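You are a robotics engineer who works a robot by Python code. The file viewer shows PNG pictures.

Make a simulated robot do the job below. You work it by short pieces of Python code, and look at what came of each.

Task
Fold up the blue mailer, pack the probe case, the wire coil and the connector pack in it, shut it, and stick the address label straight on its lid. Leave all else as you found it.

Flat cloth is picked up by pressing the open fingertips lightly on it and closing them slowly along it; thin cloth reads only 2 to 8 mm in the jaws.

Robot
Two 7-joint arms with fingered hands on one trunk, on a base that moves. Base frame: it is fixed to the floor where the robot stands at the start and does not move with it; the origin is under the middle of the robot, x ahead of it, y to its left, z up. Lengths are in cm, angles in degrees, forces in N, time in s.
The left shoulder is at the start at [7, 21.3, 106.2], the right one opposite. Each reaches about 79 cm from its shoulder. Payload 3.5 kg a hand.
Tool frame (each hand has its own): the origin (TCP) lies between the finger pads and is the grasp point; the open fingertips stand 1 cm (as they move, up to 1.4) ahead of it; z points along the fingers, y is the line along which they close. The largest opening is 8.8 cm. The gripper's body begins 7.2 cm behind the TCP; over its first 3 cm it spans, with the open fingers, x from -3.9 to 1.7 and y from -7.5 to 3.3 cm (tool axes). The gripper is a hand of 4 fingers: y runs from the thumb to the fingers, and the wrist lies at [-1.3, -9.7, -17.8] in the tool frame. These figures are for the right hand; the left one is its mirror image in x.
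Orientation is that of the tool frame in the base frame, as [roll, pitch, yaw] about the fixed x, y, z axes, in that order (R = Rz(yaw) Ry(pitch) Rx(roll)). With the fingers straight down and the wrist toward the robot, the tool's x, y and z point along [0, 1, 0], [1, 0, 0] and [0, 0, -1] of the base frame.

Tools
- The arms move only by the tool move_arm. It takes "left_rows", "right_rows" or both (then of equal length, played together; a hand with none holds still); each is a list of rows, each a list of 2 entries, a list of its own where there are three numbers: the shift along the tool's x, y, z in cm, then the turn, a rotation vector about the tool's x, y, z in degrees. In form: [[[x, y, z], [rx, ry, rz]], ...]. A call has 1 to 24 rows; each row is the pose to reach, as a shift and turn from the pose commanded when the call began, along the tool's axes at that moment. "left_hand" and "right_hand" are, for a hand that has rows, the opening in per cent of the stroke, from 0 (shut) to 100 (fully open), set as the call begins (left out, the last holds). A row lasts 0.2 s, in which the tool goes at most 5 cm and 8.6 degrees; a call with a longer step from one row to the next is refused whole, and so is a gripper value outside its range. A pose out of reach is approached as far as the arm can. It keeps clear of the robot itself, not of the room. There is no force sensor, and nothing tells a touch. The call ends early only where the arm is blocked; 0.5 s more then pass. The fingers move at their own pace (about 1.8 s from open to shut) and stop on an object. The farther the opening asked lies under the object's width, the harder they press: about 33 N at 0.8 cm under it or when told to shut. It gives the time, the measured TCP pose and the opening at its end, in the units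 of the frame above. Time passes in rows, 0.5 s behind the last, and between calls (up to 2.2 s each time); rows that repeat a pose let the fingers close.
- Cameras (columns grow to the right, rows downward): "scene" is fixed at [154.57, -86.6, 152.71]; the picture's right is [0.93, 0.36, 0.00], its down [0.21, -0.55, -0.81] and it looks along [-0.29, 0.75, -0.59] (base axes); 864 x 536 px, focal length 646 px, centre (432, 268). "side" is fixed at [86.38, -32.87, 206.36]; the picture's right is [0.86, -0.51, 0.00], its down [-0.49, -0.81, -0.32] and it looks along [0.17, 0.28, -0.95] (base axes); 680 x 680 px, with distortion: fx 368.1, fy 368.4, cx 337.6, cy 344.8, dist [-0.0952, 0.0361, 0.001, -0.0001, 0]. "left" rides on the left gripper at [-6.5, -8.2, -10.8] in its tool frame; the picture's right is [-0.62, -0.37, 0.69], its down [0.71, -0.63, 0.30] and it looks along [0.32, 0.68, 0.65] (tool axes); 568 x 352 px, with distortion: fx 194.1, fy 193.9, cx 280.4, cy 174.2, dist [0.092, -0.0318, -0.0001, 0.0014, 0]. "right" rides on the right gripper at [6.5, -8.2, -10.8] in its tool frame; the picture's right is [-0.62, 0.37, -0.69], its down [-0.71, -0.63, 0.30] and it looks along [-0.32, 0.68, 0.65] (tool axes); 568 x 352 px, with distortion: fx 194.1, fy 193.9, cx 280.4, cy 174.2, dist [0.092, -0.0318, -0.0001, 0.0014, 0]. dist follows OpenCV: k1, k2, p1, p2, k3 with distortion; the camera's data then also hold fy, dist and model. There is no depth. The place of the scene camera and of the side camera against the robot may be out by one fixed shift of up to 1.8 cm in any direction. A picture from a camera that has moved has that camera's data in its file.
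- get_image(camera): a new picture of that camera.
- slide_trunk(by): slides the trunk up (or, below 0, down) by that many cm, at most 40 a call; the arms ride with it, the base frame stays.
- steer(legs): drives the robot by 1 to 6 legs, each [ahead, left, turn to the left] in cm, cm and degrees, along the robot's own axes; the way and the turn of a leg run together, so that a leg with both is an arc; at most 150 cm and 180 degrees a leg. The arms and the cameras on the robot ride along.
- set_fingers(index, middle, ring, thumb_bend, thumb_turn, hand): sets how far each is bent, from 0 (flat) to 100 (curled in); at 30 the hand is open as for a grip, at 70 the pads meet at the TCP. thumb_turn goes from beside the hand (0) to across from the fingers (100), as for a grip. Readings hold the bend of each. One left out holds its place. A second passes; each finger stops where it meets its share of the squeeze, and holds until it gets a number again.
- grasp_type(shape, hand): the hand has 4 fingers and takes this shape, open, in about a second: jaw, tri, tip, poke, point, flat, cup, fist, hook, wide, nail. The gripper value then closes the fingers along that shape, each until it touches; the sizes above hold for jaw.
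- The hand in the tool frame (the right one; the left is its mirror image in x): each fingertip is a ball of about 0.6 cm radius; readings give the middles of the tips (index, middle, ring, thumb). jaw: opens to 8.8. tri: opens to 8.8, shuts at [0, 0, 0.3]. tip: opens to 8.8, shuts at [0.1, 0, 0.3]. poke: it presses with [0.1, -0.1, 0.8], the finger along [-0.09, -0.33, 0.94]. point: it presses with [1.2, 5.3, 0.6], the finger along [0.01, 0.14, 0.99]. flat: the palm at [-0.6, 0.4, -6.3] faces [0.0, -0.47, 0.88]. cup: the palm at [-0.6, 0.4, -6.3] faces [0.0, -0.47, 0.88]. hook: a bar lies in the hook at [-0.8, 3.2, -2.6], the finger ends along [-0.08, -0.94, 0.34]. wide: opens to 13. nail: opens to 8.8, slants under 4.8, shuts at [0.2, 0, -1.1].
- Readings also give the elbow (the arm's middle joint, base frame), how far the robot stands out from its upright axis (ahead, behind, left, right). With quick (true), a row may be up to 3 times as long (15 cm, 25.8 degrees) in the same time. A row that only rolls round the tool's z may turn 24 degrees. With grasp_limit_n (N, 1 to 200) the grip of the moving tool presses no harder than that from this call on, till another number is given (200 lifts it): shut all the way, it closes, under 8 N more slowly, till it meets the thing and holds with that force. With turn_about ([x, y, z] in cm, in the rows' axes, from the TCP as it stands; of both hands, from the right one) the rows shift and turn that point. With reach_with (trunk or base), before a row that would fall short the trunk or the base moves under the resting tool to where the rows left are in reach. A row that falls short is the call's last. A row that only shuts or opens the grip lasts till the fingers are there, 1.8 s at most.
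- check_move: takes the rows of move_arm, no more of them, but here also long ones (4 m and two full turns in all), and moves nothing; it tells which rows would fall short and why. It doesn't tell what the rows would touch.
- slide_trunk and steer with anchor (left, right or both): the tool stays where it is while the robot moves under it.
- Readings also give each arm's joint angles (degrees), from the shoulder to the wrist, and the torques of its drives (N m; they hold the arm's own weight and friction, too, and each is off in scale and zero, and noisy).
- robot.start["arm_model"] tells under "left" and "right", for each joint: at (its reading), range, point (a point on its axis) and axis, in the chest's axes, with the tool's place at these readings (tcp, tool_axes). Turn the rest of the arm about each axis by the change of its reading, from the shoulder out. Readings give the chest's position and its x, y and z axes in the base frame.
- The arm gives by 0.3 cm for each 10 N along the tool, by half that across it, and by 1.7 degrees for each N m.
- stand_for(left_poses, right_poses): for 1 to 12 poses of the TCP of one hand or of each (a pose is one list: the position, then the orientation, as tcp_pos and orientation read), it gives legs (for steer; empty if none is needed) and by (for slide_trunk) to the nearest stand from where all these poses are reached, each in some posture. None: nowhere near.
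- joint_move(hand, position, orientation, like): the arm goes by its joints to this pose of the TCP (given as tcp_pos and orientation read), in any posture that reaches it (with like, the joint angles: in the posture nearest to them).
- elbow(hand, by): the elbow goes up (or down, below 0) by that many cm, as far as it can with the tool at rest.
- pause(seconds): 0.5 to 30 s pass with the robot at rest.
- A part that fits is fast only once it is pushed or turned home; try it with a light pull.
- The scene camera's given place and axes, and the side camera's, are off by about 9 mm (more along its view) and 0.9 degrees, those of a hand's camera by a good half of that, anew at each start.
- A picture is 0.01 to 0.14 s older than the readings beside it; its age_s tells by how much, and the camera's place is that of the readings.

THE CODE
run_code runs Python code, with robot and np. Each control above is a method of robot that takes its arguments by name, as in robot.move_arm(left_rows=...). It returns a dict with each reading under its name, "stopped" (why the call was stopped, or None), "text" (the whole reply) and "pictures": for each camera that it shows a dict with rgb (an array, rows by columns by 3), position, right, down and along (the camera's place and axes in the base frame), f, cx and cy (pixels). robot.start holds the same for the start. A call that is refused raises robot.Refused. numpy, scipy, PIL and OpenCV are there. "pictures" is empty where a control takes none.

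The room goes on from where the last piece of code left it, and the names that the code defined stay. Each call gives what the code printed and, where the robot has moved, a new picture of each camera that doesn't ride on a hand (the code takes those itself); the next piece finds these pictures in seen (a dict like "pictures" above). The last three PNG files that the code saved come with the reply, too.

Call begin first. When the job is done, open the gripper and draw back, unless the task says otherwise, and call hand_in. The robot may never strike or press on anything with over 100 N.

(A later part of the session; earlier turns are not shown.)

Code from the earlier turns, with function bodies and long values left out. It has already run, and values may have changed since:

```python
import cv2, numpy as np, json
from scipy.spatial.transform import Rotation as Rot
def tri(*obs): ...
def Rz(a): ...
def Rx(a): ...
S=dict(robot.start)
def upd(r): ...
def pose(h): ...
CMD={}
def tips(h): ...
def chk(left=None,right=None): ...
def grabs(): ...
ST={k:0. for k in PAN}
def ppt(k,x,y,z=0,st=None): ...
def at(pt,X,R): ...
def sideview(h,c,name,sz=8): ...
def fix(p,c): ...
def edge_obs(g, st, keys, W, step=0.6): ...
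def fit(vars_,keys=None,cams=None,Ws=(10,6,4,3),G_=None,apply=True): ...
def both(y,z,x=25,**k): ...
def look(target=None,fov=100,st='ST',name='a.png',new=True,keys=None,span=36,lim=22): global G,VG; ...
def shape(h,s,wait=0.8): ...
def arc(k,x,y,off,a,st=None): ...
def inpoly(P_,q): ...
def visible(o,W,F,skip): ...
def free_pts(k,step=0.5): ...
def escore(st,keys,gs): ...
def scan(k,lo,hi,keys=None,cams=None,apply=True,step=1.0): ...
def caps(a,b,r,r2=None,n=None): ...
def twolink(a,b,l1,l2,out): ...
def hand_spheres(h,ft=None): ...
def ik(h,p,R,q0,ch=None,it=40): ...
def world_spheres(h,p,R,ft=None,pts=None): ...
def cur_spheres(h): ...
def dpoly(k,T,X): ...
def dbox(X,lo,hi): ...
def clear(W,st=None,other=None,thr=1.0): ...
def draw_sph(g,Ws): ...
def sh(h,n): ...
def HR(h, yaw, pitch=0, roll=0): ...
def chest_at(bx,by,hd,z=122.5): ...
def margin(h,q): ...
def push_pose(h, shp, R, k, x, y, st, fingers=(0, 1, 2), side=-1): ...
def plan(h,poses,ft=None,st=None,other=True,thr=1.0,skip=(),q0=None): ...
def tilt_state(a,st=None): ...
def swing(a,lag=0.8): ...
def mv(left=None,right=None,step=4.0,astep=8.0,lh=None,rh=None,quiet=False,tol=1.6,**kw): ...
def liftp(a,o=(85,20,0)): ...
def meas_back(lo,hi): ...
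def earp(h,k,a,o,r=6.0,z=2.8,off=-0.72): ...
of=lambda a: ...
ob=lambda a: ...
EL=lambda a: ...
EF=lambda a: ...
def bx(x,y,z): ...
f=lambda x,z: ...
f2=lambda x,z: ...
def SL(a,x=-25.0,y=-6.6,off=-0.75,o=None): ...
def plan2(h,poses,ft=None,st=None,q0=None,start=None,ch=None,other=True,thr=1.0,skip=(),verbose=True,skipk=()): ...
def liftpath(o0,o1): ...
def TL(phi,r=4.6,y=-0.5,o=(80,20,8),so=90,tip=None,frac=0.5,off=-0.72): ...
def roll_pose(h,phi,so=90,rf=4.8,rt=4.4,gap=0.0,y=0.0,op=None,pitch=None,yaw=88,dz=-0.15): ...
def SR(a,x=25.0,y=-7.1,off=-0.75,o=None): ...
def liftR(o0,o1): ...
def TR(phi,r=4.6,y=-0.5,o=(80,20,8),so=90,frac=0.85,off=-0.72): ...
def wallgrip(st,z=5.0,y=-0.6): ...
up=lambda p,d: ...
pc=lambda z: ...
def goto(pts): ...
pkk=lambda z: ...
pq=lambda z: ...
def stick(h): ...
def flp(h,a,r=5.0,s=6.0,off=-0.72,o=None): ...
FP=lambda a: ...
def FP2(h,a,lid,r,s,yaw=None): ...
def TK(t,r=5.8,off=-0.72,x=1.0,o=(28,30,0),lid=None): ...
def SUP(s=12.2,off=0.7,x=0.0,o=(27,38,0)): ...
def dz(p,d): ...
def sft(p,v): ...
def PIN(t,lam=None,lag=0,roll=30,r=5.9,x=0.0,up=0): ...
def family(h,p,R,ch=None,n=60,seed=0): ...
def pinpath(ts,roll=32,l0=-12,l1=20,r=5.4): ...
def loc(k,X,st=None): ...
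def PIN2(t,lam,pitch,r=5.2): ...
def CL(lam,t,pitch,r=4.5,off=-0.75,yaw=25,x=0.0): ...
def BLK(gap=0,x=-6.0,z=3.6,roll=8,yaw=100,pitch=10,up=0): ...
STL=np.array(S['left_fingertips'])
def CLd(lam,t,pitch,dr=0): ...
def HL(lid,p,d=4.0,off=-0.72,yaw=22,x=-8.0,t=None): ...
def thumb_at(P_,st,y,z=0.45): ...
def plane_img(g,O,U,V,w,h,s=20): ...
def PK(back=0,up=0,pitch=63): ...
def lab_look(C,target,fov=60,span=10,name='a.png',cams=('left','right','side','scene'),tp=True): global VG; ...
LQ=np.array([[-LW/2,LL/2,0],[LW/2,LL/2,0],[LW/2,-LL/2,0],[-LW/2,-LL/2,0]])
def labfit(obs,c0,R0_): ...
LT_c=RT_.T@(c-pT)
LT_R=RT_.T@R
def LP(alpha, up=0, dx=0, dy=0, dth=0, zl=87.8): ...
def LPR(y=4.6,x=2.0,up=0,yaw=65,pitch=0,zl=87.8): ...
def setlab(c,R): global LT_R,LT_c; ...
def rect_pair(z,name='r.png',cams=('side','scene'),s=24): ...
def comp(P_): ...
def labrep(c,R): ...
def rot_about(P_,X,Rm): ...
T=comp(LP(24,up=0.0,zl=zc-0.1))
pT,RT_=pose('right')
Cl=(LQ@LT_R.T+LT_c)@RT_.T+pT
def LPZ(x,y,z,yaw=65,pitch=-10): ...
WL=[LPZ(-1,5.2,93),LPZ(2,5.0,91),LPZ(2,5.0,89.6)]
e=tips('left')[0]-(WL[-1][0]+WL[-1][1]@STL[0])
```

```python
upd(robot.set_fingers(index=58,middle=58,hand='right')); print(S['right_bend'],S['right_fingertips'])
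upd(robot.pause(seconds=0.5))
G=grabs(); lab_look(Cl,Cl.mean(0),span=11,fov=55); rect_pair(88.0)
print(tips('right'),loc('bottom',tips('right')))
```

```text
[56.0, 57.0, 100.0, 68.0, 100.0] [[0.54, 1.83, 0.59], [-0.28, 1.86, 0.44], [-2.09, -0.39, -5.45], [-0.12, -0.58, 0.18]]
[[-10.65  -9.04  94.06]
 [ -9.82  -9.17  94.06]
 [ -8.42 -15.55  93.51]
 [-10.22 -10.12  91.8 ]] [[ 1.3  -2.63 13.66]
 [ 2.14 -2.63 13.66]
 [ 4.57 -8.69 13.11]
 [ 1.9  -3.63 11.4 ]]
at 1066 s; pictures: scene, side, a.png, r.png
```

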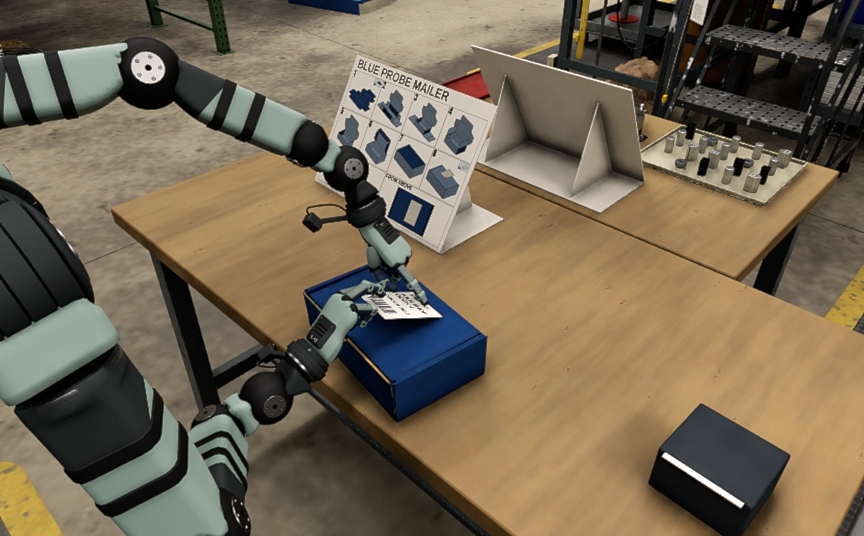

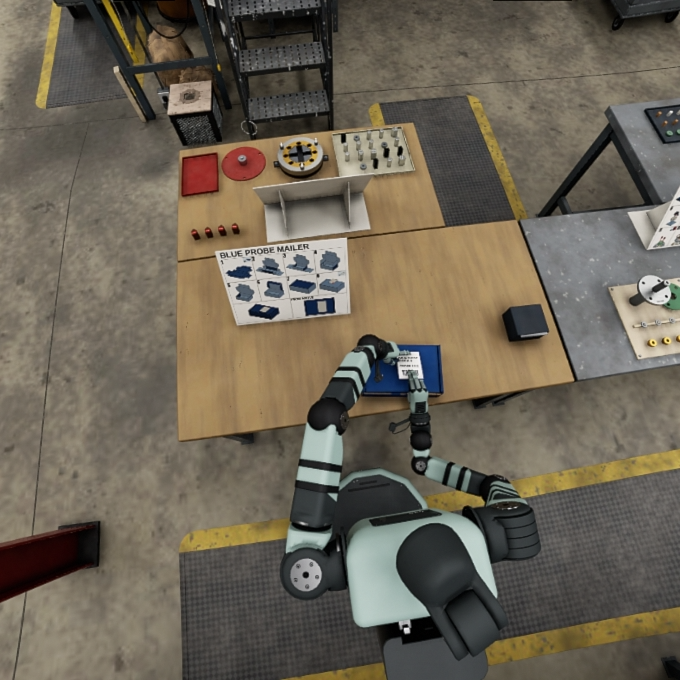

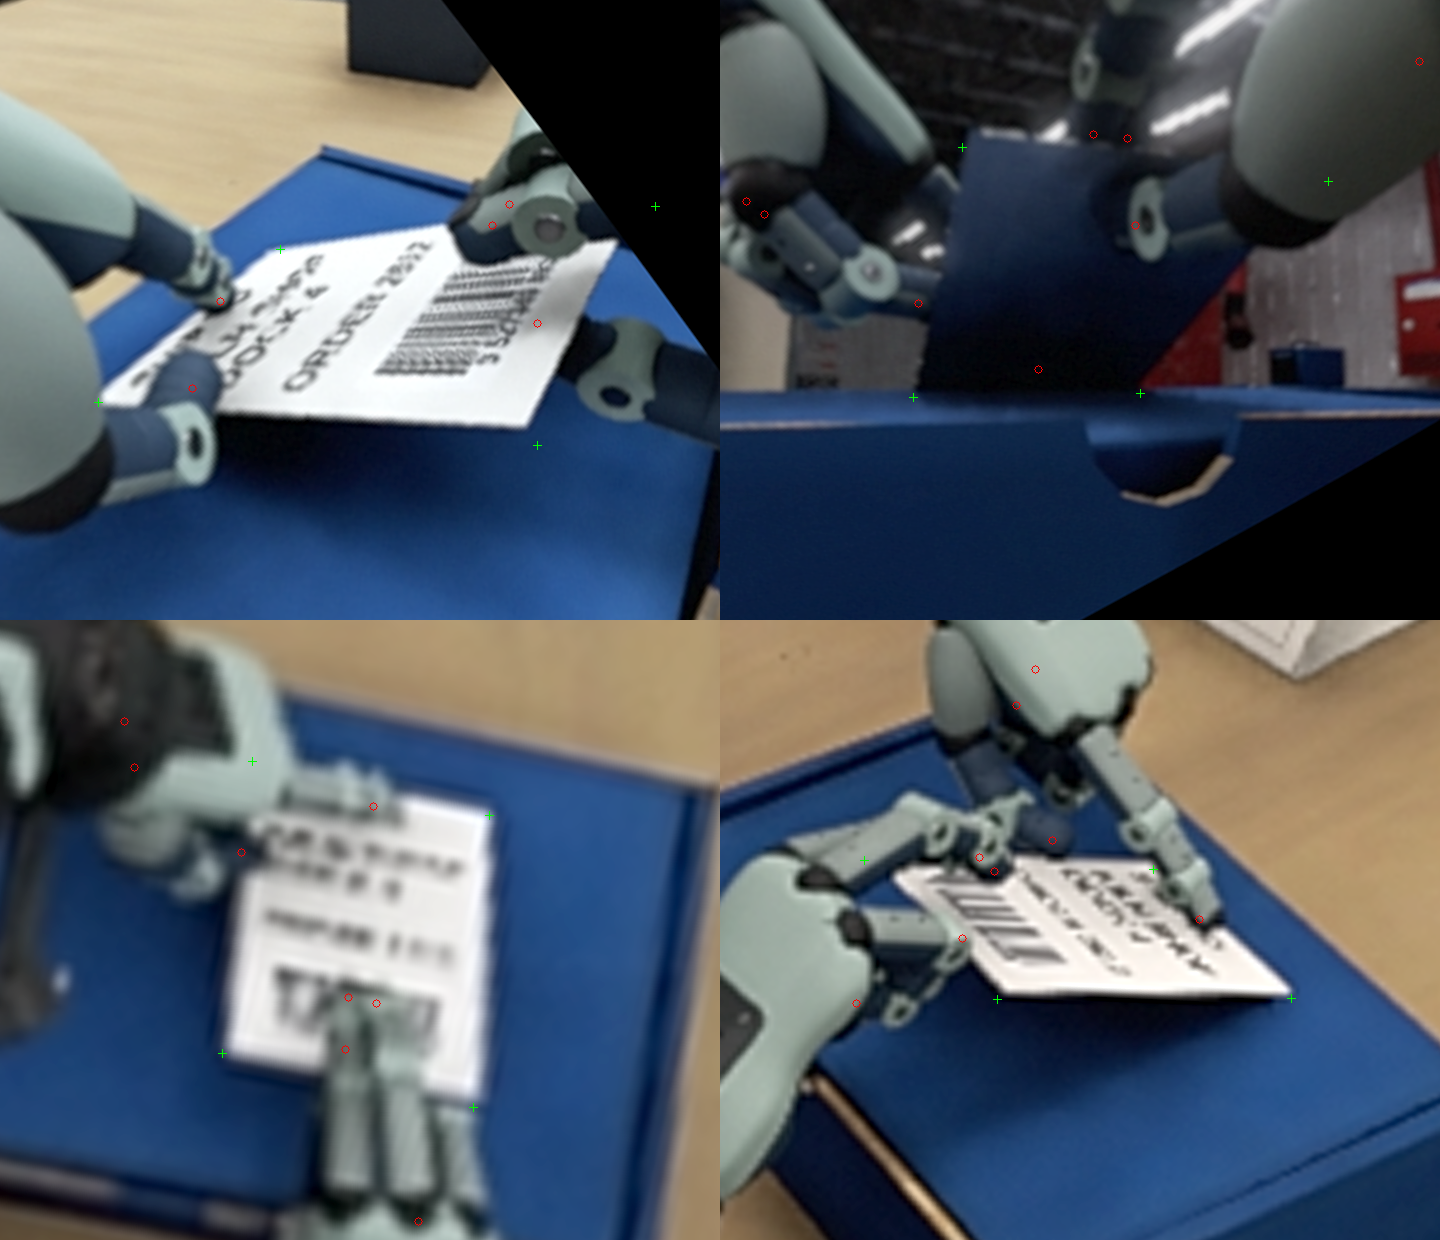

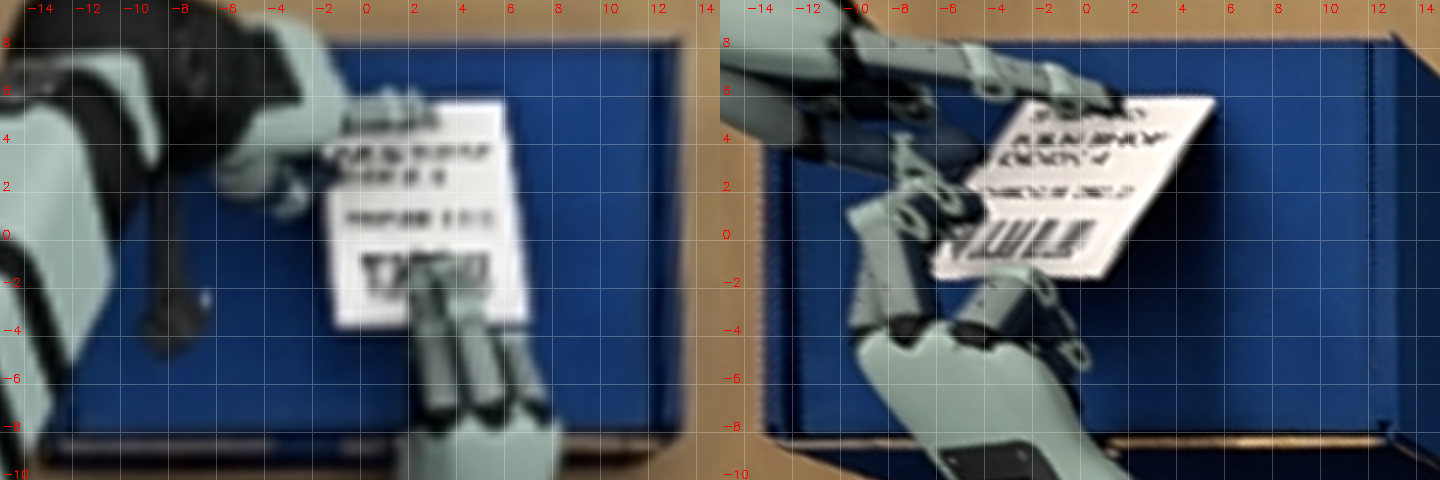

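```python
upd(robot.set_fingers(index=40,middle=40,hand='right')); print(S['right_bend'],S['right_fingertips'])
FT=np.array(S['right_fingertips']); TH=FT[3]
Rc=CMD['right'][1]; th0=loc('bottom',CMD['right'][0]+Rc@TH)[0]; thm=loc('bottom',tips('right')[3])[0]; eoff=th0-thm
print(th0,thm,'pitch',np.degrees(np.arccos(-Rc[2,2])))
rad=np.hypot(5.85-thm[1],thm[2]-7.65); a0=np.degrees(np.arctan2(thm[2]-7.65,5.85-thm[1])); print(rad,a0)
ax=Rz(ST['th'])@np.array([1.,0,0])
def TP(a,dp,out=0,dz_=0):
    X=ppt('bottom',*(np.array([thm[0],5.85-rad*np.cos(np.radians(a))-out,7.65+rad*np.sin(np.radians(a))+dz_])+eoff))
    return at(TH,X,Rot.from_rotvec(-np.radians(dp)*ax).as_matrix()@Rc)
for a,dp in [(15,10),(10,15),(10,20),(7,20),(7,25),(5,28)]:
    p,R_=TP(a,dp); print(a,dp,clear(world_spheres('right',p,R_,FT),ST,cur_spheres('left'),1.5)[:5])
```

```text
[44.0, 40.0, 100.0, 69.0, 100.0] [[0.45, 3.51, 0.56], [-0.82, 3.82, 0.38], [-2.09, -0.39, -5.45], [-0.12, -0.58, 0.18]]
[ 1.64 -3.72 11.48] [ 1.81 -3.67 11.41] pitch 73.73016936772818
10.230811356191209 21.55622276450375
15 10 [(1.3, 'thumb', 'front')]
10 15 [(0.8, 'thumb', 'lid'), (0.9, 'thumb', 'front'), (1.2, 'thumb', 'tuck')]
10 20 [(1.0, 'thumb', 'lid'), (1.2, 'thumb', 'front'), (1.4, 'thumb', 'tuck')]
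7 20 [(0.5, 'thumb', 'lid'), (0.7, 'thumb', 'front'), (0.9, 'thumb', 'tuck')]
7 25 [(0.6, 'thumb', 'lid'), (1.0, 'thumb', 'front'), (1.1, 'thumb', 'tuck')]
5 28 [(0.4, 'thumb', 'lid'), (0.8, 'thumb', 'front'), (0.9, 'thumb', 'tuck')]
at 1067 s; pictures: scene, side
```

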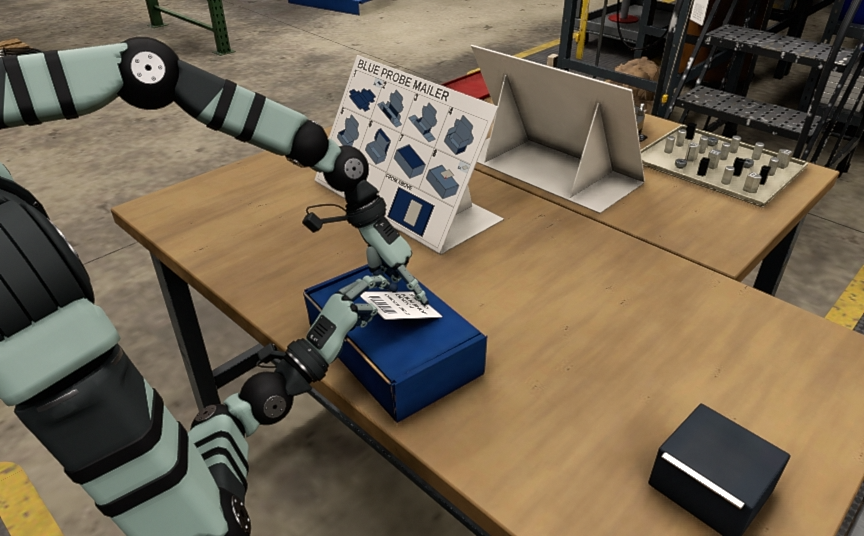

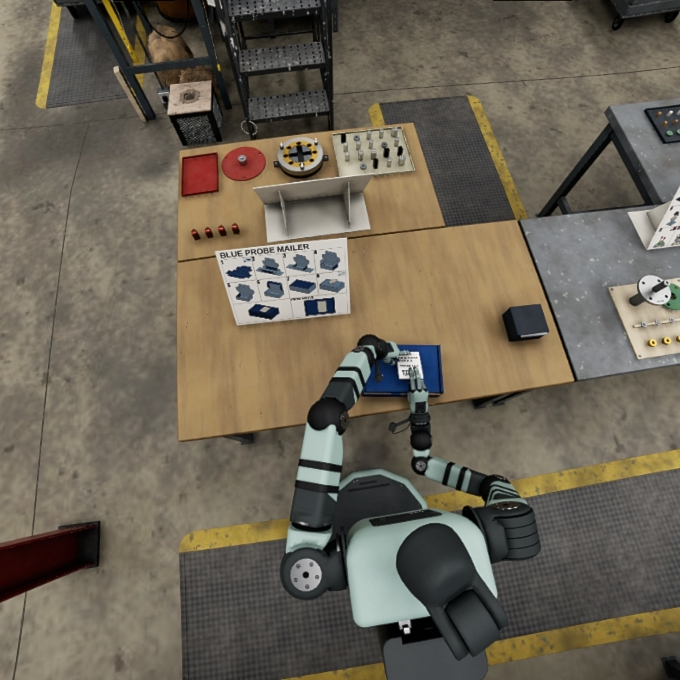

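```python
W=[TP(a,dp) for a,dp in [(18,5),(15,9),(12,13),(8.5,18)]]
chk(right=W)
pl=CMD['left']
mv(right=W,left=[sft(pl,[0,0,-0.06*(i+1)]) for i in range(4)],step=0.4,astep=1.5)
upd(robot.pause(seconds=0.5))
print(loc('bottom',tips('right'))[3],loc('bottom',tips('left'))[0])
G=grabs(); lab_look(None,ppt('bottom',2,0,8.5),span=11,fov=55); rect_pair(88.6)
```

```text
every row is in reach
right fingertips at the last pose, as now bent (base frame): [[119.4, -18.3, 92.7], [120.8, -18.8, 93.0], [118.7, -25.8, 92.7], [118.7, -20.7, 89.5]]
left at [-16.88  -3.07  88.1 ] err [0.07 0.36 0.24] ang 0.9 q [98.3, -13.4, 28.4, 49.9, 4.0, -33.3, -63.3]
right at [-10.42 -10.45  90.14] err [ 0.24  0.13 -0.08] ang 0.2 q [8.4, 28.4, 115.4, 105.5, -68.1, 11.1, -162.3]
[ 1.85 -4.15  9.16] [2.22 5.04 8.36]
at 1071 s; pictures: scene, side, a.png, r.png
```

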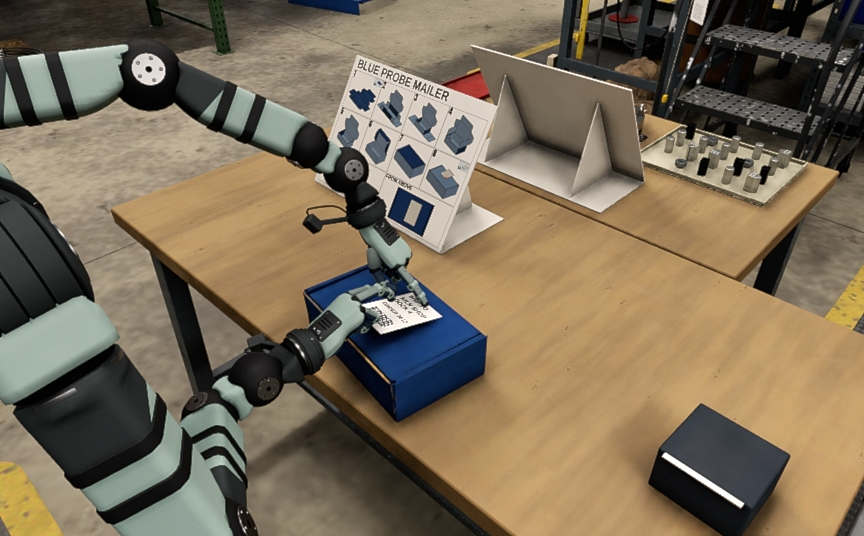

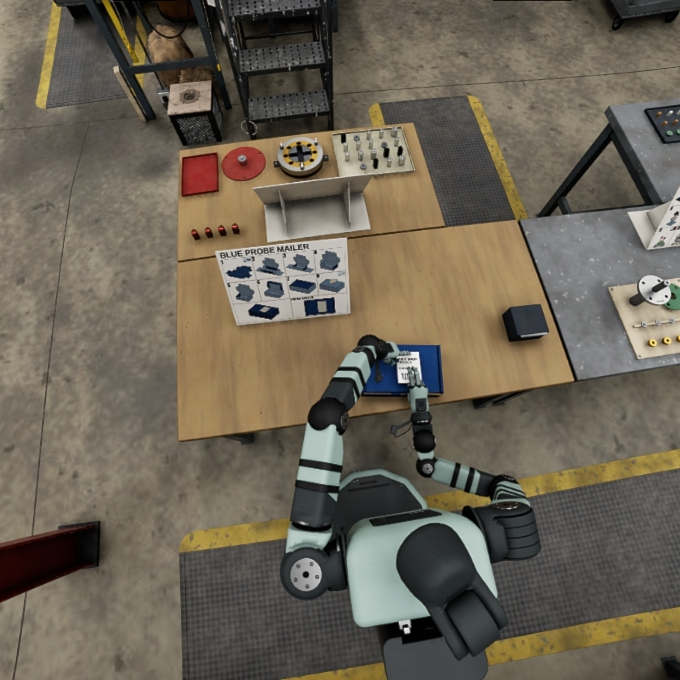

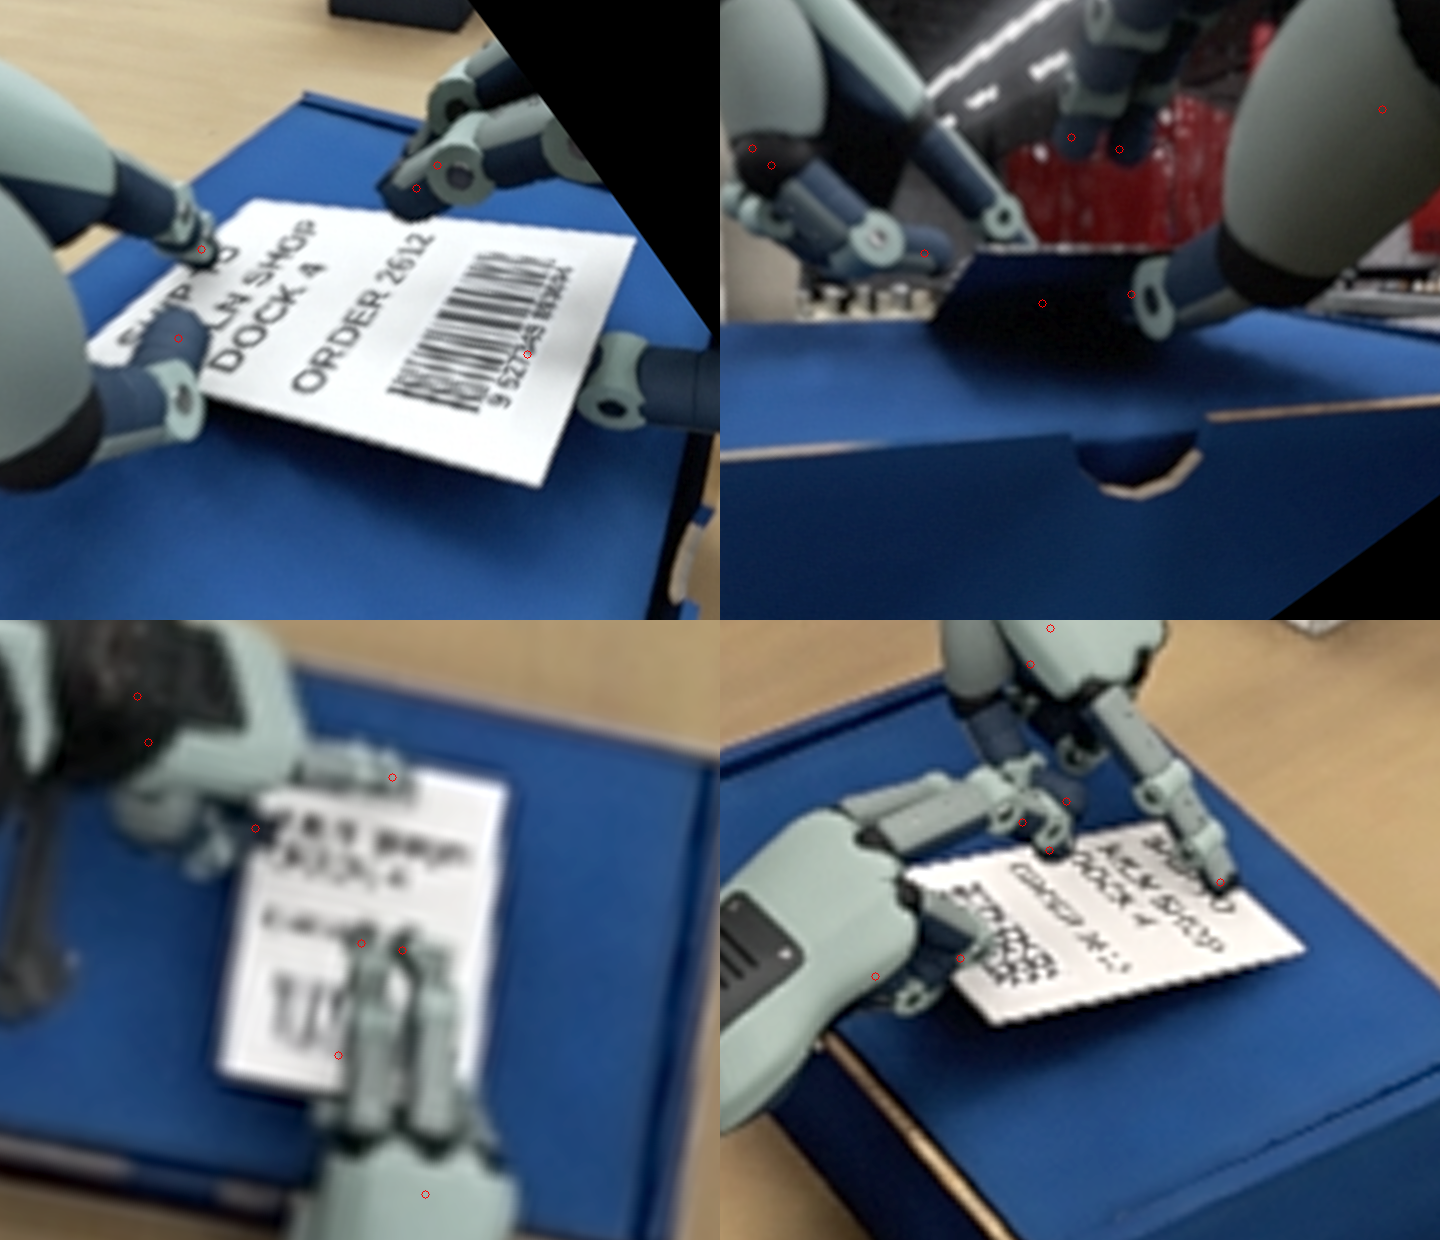

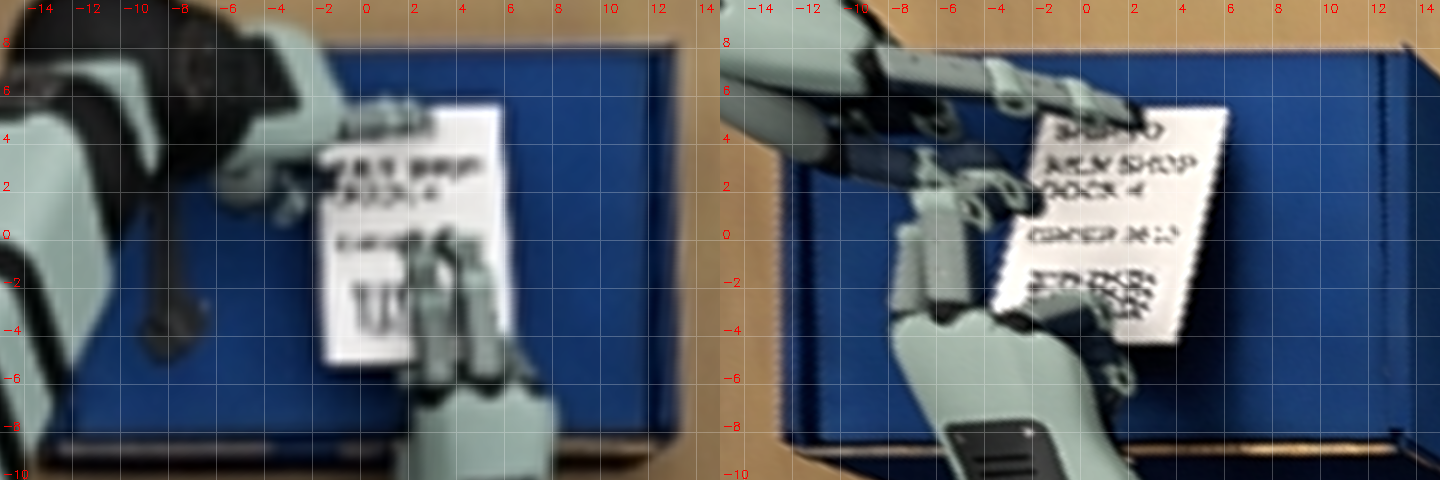

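```python
r_,s_,d_,l_=VG['right'],VG['scene'],VG['side'],VG['left']
c,R=labfit([(l_,1,249,199,1),(l_,2,636,238,1),(l_,3,540,487,1),(r_,3,255,248,.7),(r_,0,205,327,.5),(s_,1,587,329,1),(s_,2,274,407,1),(d_,1,512,163,.6),(d_,3,217,452,.6)],ppt('bottom',2,0,8.8),Rz(-9)@Rx(-12))
labrep(c,R); print('edge yaw',np.degrees(np.arctan2(R[1,0],R[0,0]))-ST['th'])
print(loc('bottom',np.array([tri((l_,304,94),(d_,722,133))[0]])))
```

```text
res [ 4.  -2.1  1.  -1.2  1.6 -1.5 -4.5  3.3 -4.6 -2.2  1.7  1.8  2.1  0.8 -6.5 -1.2  1.1 -2.8]
long-axis yaw vs box 0.8 tilt 11.6 edge slope -0.1
box coords [[-1.96, 5.8, 7.73], [5.8, 5.91, 7.71], [5.95, -5.36, 10.02], [-1.8, -5.46, 10.04]]
edge yaw 0.7818800488919582
[[12.76  8.39  7.72]]
at 1071 s; pictures: none, as the robot has not moved
```

```python
pl=CMD['left']
W=[sft(TP(8.5,18,out=o,dz_=d),Rz(ST['th'])@np.array([-0.08,0,0])) for o,d in [(0.4,-0.15),(0.8,-0.25),(1.2,-0.3),(1.6,-0.3),(2.0,-0.3),(2.5,-0.25),(3.2,-0.1),(4.0,0.2)]]
plan2('right',W,ft=FT,thr=0.6)
mv(right=W,left=[sft(pl,[0,0,-min(0.2,0.05*(i+1))]) for i in range(len(W))],step=0.25,astep=1.5)
upd(robot.pause(seconds=0.5))
print(loc('bottom',tips('right'))[3],loc('bottom',tips('left'))[0])
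G=grabs(); lab_look(None,ppt('bottom',2,0,7.6),span=11,fov=55); rect_pair(87.9)
```

```text
0 [-10.8 -11.   90.1] e0.0 m9 [8, 28, 115, 105, -68, 10, -163] [(0.5, 'thumb', 'lid'), (0.6, 'thumb', 'front')]
1 [-10.9 -11.4  90. ] e0.0 m9 [8, 28, 115, 105, -69, 10, -163] [(0.4, 'thumb', 'front'), (0.4, 'thumb', 'lid')]
2 [-10.9 -11.7  89.9] e0.0 m8 [7, 28, 114, 106, -69, 10, -163] [(0.2, 'thumb', 'front'), (0.4, 'thumb', 'lid'), (0.4, 'thumb', 'tuck')]
3 [-11.  -12.1  89.9] e0.0 m8 [7, 28, 114, 106, -70, 9, -164] [(0.1, 'thumb', 'front'), (0.4, 'thumb', 'lid'), (0.4, 'thumb', 'tuck')]
4 [-11.1 -12.5  89.9] e0.0 m7 [6, 28, 114, 107, -70, 9, -164] [(-0.0, 'thumb', 'front'), (0.5, 'thumb', 'lid'), (0.5, 'thumb', 'tuck')]
5 [-11.2 -13.   90. ] e0.0 m7 [6, 28, 114, 107, -71, 8, -165] [(-0.0, 'thumb', 'front')]
6 [-11.3 -13.7  90.1] e0.0 m6 [5, 28, 113, 109, -72, 8, -166] [(0.3, 'thumb', 'front')]
7 [-11.4 -14.5  90.4] e0.0 m4 [4, 28, 113, 110, -72, 7, -167] []
left at [-16.84  -3.04  87.95] err [0.11 0.4  0.29] ang 0.8 q [97.9, -13.5, 28.3, 49.5, 3.9, -33.3, -63.3]
right at [-11.07 -14.45  90.34] err [ 0.32  0.07 -0.08] ang 0.2 q [3.5, 28.6, 113.0, 110.9, -72.3, 7.3, -167.5]
[ 1.88 -8.16  9.36] [2.25 5.1  8.23]
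at 1076 s; pictures: scene, side, a.png, r.png
```

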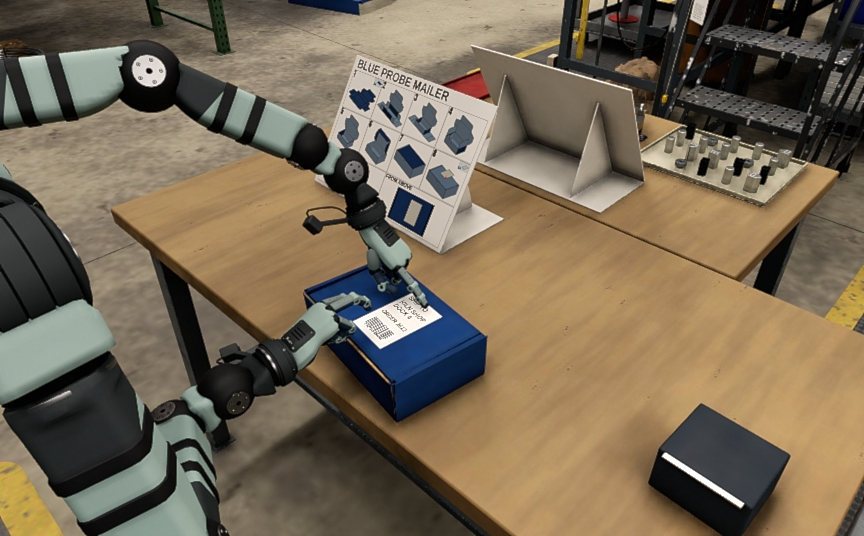

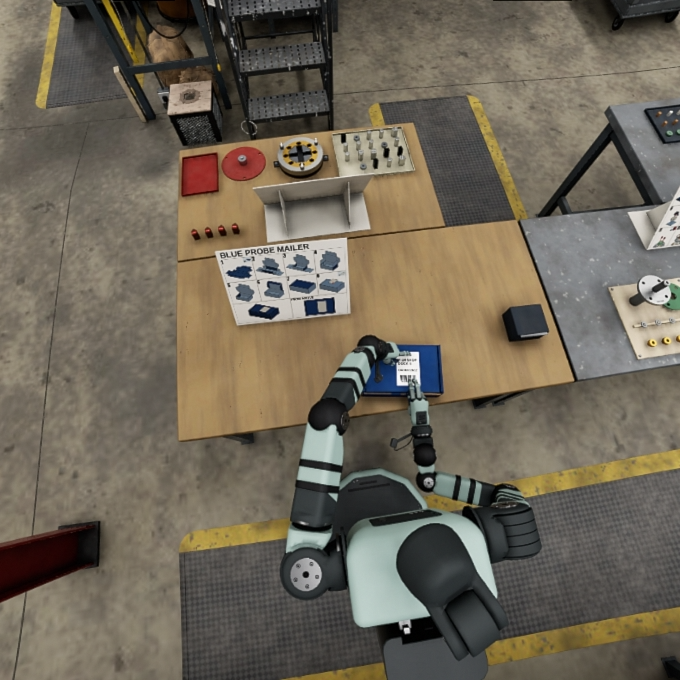

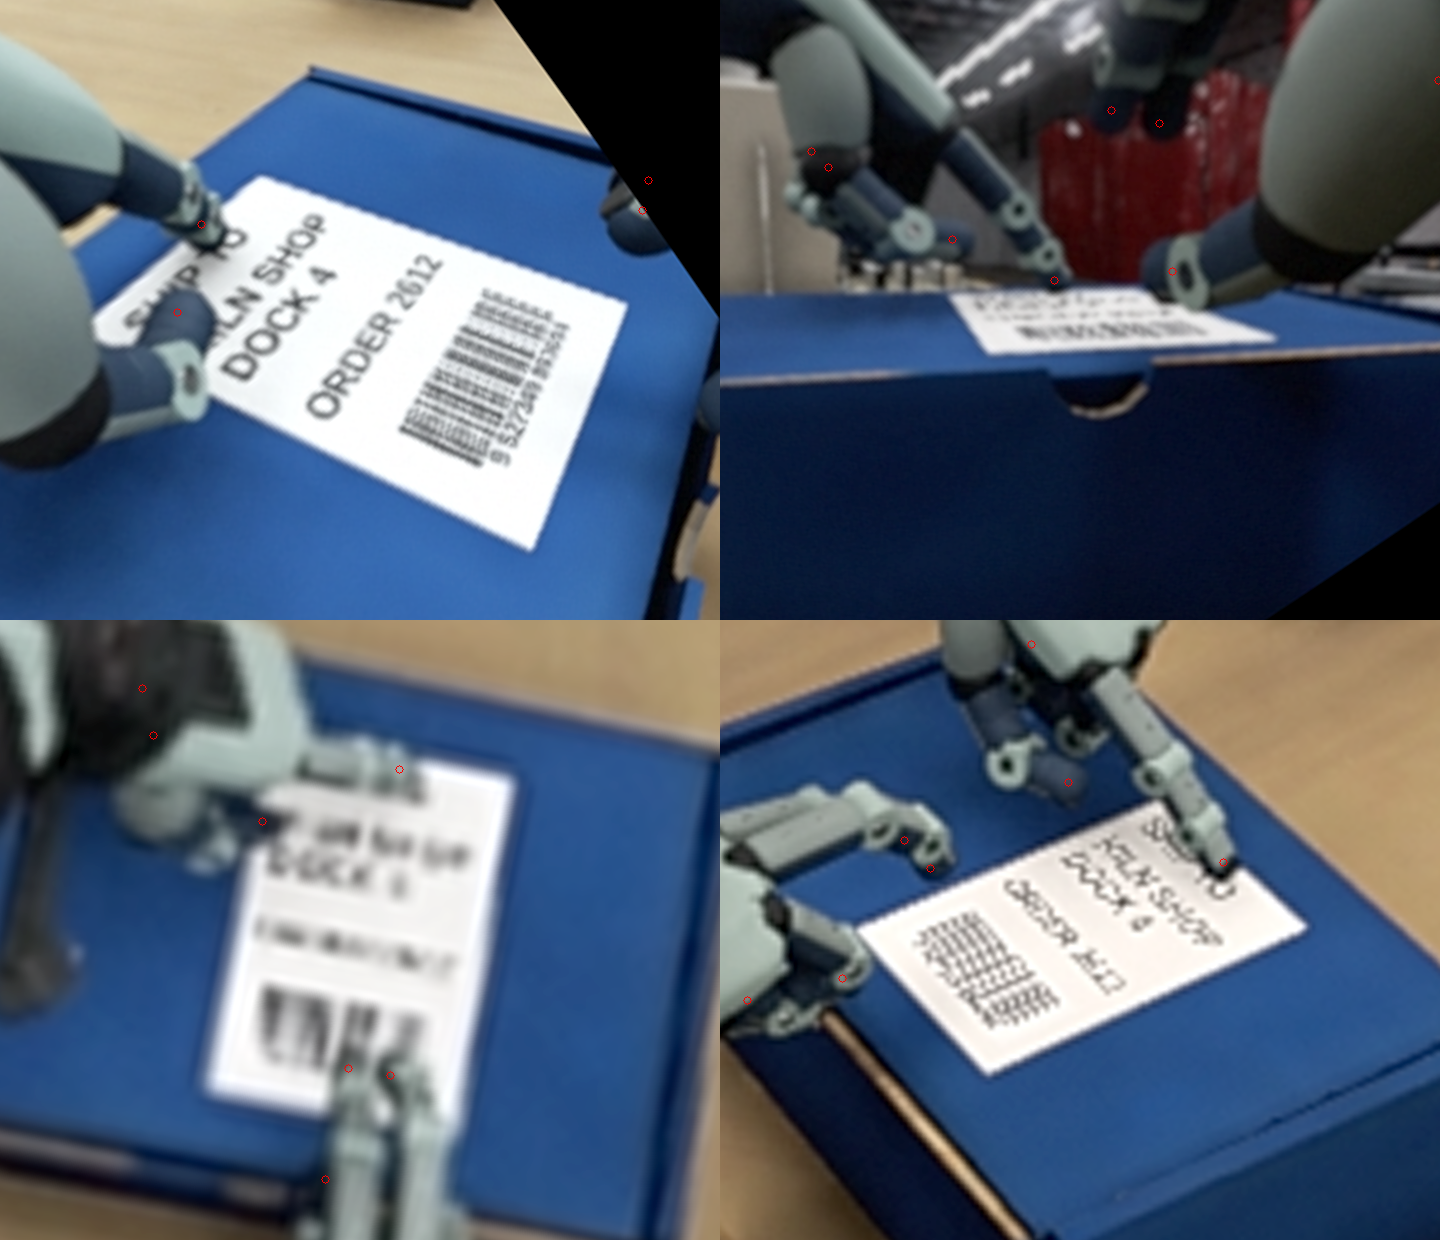

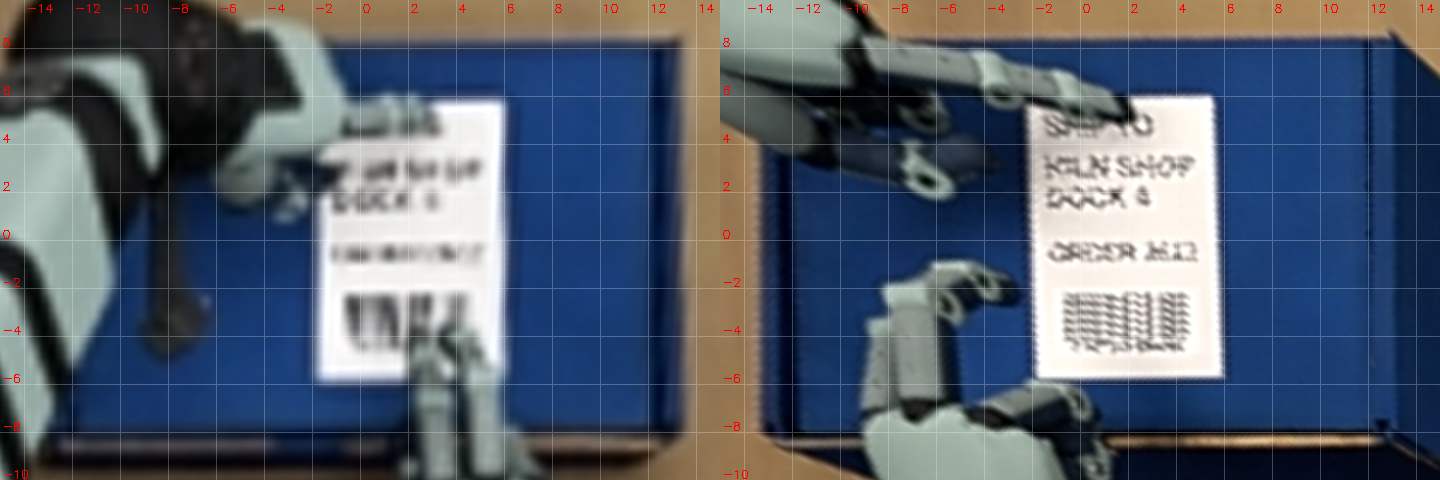

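```python
mv(right=[sft(CMD['right'],[1,-1,3]),(np.array([2,-14,97.]),HR('right',5,40)),(np.array([8,-10,100.]),HR('right',15,25))],step=2.5,astep=5)
mv(left=sft(CMD['left'],[0,0,-0.35]),step=0.2); upd(robot.pause(seconds=0.8)); print(S['left_joint torques'],loc('bottom',tips('left'))[0])
def zlab(y): return 87.95+0.026*(y-5)
def press(x,y,depth=0.75,hold=0.8,lift=1.6):
    zc=zlab(y)+0.6
    p0=CMD['left']; cur=p0[0]+p0[1]@STL[0]
    up_=sft(p0,[0,0,max(0,zc+lift-cur[2])])
    mv(left=[up_,LPZ(x,y-0.2,zc+lift),LPZ(x,y-0.2,zc+0.5)],step=0.9,quiet=True)
    mv(left=LPZ(x,y-0.2,zc-depth),step=0.3,quiet=True); upd(robot.pause(seconds=hold))
    print((x,y),'tip',loc('bottom',tips('left'))[0].round(2),'lag %.2f'%(pose('left')[0][2]-CMD['left'][0][2]),S['left_joint torques'],S['left_bend'][0])
press(2,0.1)
G=grabs(); lab_look(None,ppt('bottom',2,0,7.6),span=16,fov=75); rect_pair(87.9)
```

```text
right at [  8.1  -10.04  99.99] err [ 0.1  -0.04 -0.01] ang 0.1 q [38.4, 91.2, 123.6, 123.0, 8.8, 18.5, -91.9]
left at [-16.87  -3.21  87.66] err [0.09 0.22 0.35] ang 0.6 q [98.1, -13.1, 28.4, 50.4, 3.7, -32.7, -63.4]
[13.76, 0.34, 2.45, -3.01, -0.41, -0.22, -0.06] [2.38 4.81 8.03]
(2, 0.1) tip [2.23 0.05 7.89] lag 0.38 [12.68, 1.03, 2.24, -2.75, -0.15, 0.06, -0.01] 0.0
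at 1086 s; pictures: scene, side, a.png, r.png
```

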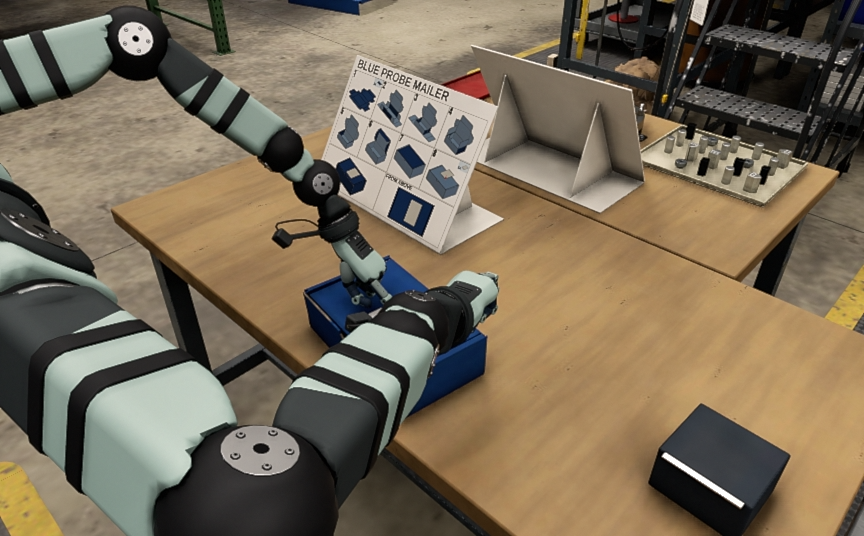

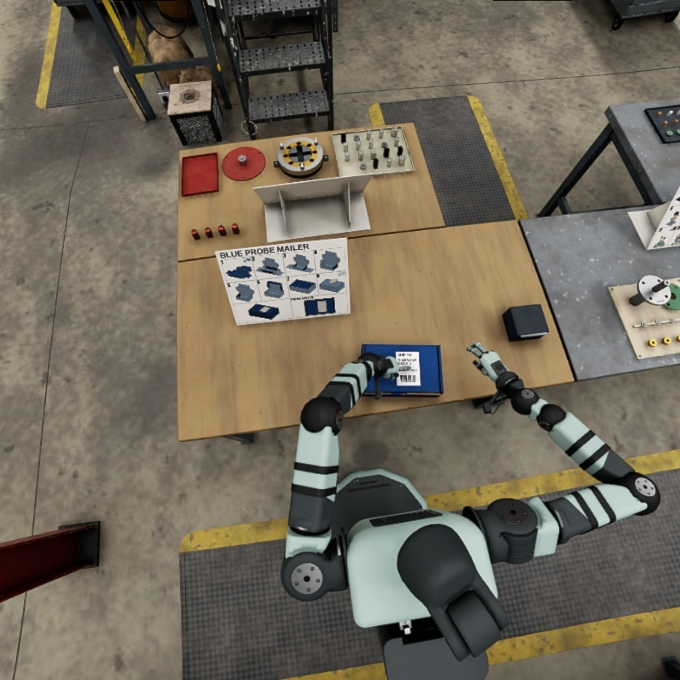

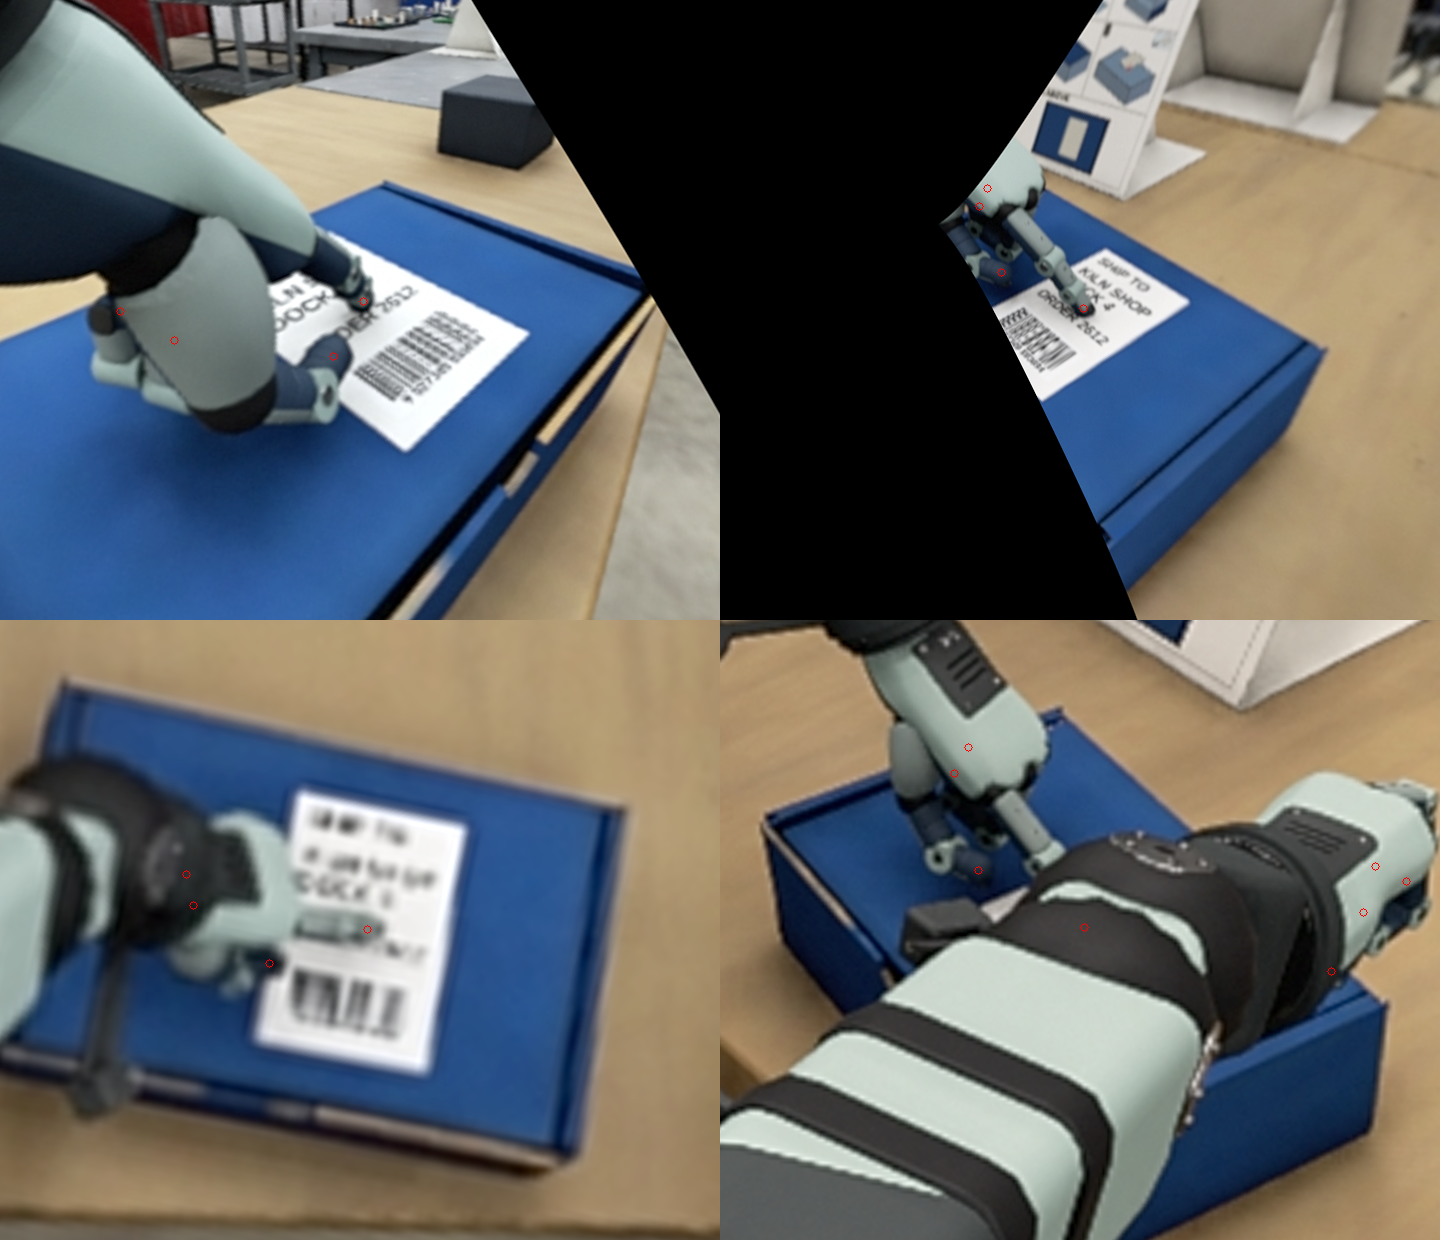

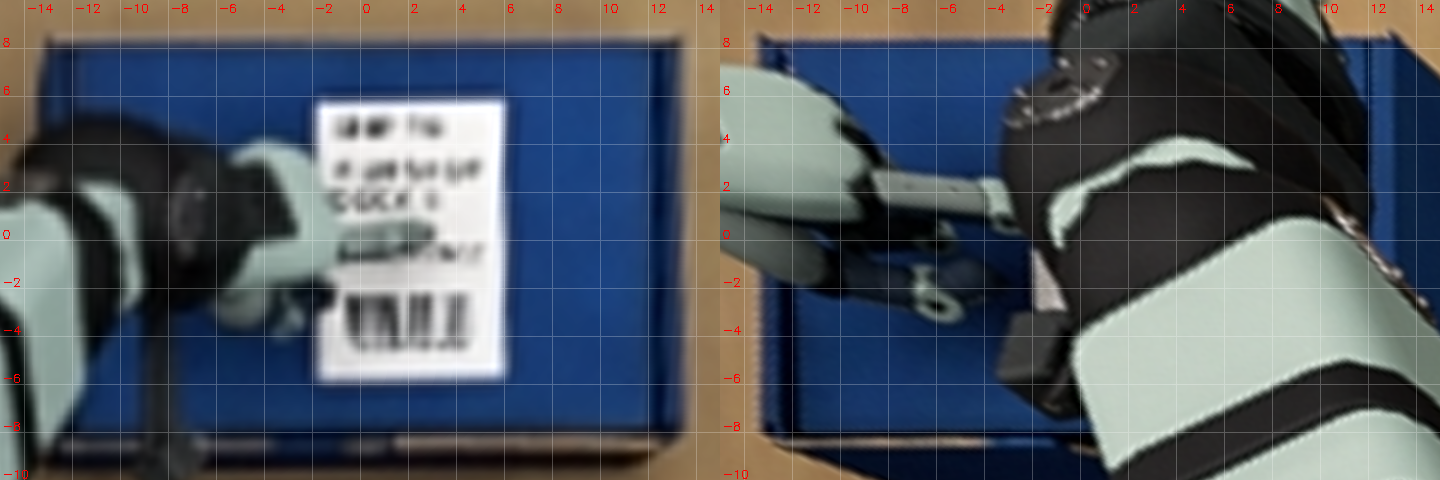

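```python
for x,y in [(2,0.1),(2,-4.0),(-0.6,-4.3),(4.5,-4.3),(4.5,0),(4.5,4.4),(2,4.0),(-0.6,4.4),(-0.6,0)]:
    press(x,y,depth=1.2,hold=0.8)
mv(left=[sft(CMD['left'],[0,0,2.5]),sft(CMD['left'],[-3,0,7])],step=1.2)
G=grabs(); lab_look(None,ppt('bottom',2,0,7.6),span=16,fov=75); rect_pair(87.9)
```

```text
(2, 0.1) tip [2.46 0.2  7.86] lag 0.52 [11.84, 0.74, 1.92, -2.54, 0.12, 0.09, -0.01] 0.0
(2, -4.0) tip [ 2.62 -3.84  7.66] lag 0.46 [11.38, 1.1, 1.97, -2.44, 0.14, 0.09, 0.01] 0.0
(-0.6, -4.3) tip [ 0.   -3.96  7.74] lag 0.50 [12.01, 0.56, 2.02, -2.34, 0.15, 0.13, 0.04] 0.0
(4.5, -4.3) tip [ 5.12 -4.11  7.88] lag 0.44 [11.27, 1.26, 1.88, -2.51, 0.14, 0.1, 0.01] 0.0
(4.5, 0) tip [4.91 0.18 7.95] lag 0.59 [11.72, 0.86, 1.93, -2.76, 0.11, 0.06, -0.01] 0.0
NOTE {'left hand out of reach, approached as far as the arm can': 'row 1 (row 1: joint 2 at its end (1 is at the shoulder); short by 0.4 cm and 0.0 degrees)'}
left at [-14.54  -4.18  88.54] err [ 0.14 -0.05  1.75] 1.0809031797596595 [99.7, -17.8, 23.7, 49.5, -1.3, -33.6, -55.6]
Traceback (most recent call last):
  File "code213", line 2, in <module>
    press(x,y,depth=1.2,hold=0.8)
    ~~~~~^^^^^^^^^^^^^^^^^^^^^^^^
  File "code212", line 9, in press
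    mv(left=LPZ(x,y-0.2,zc-depth),step=0.3,quiet=True); upd(robot.pause(seconds=hold))
    ~~^^^^^^^^^^^^^^^^^^^^^^^^^^^^^^^^^^^^^^^^^^^^^^^^
  File "code54", line 20, in mv
    sync(*D); raise RuntimeError('short/stopped')
              ^^^^^^^^^^^^^^^^^^^^^^^^^^^^^^^^^^^
RuntimeError: short/stopped
at 1113 s; pictures: scene, side
```

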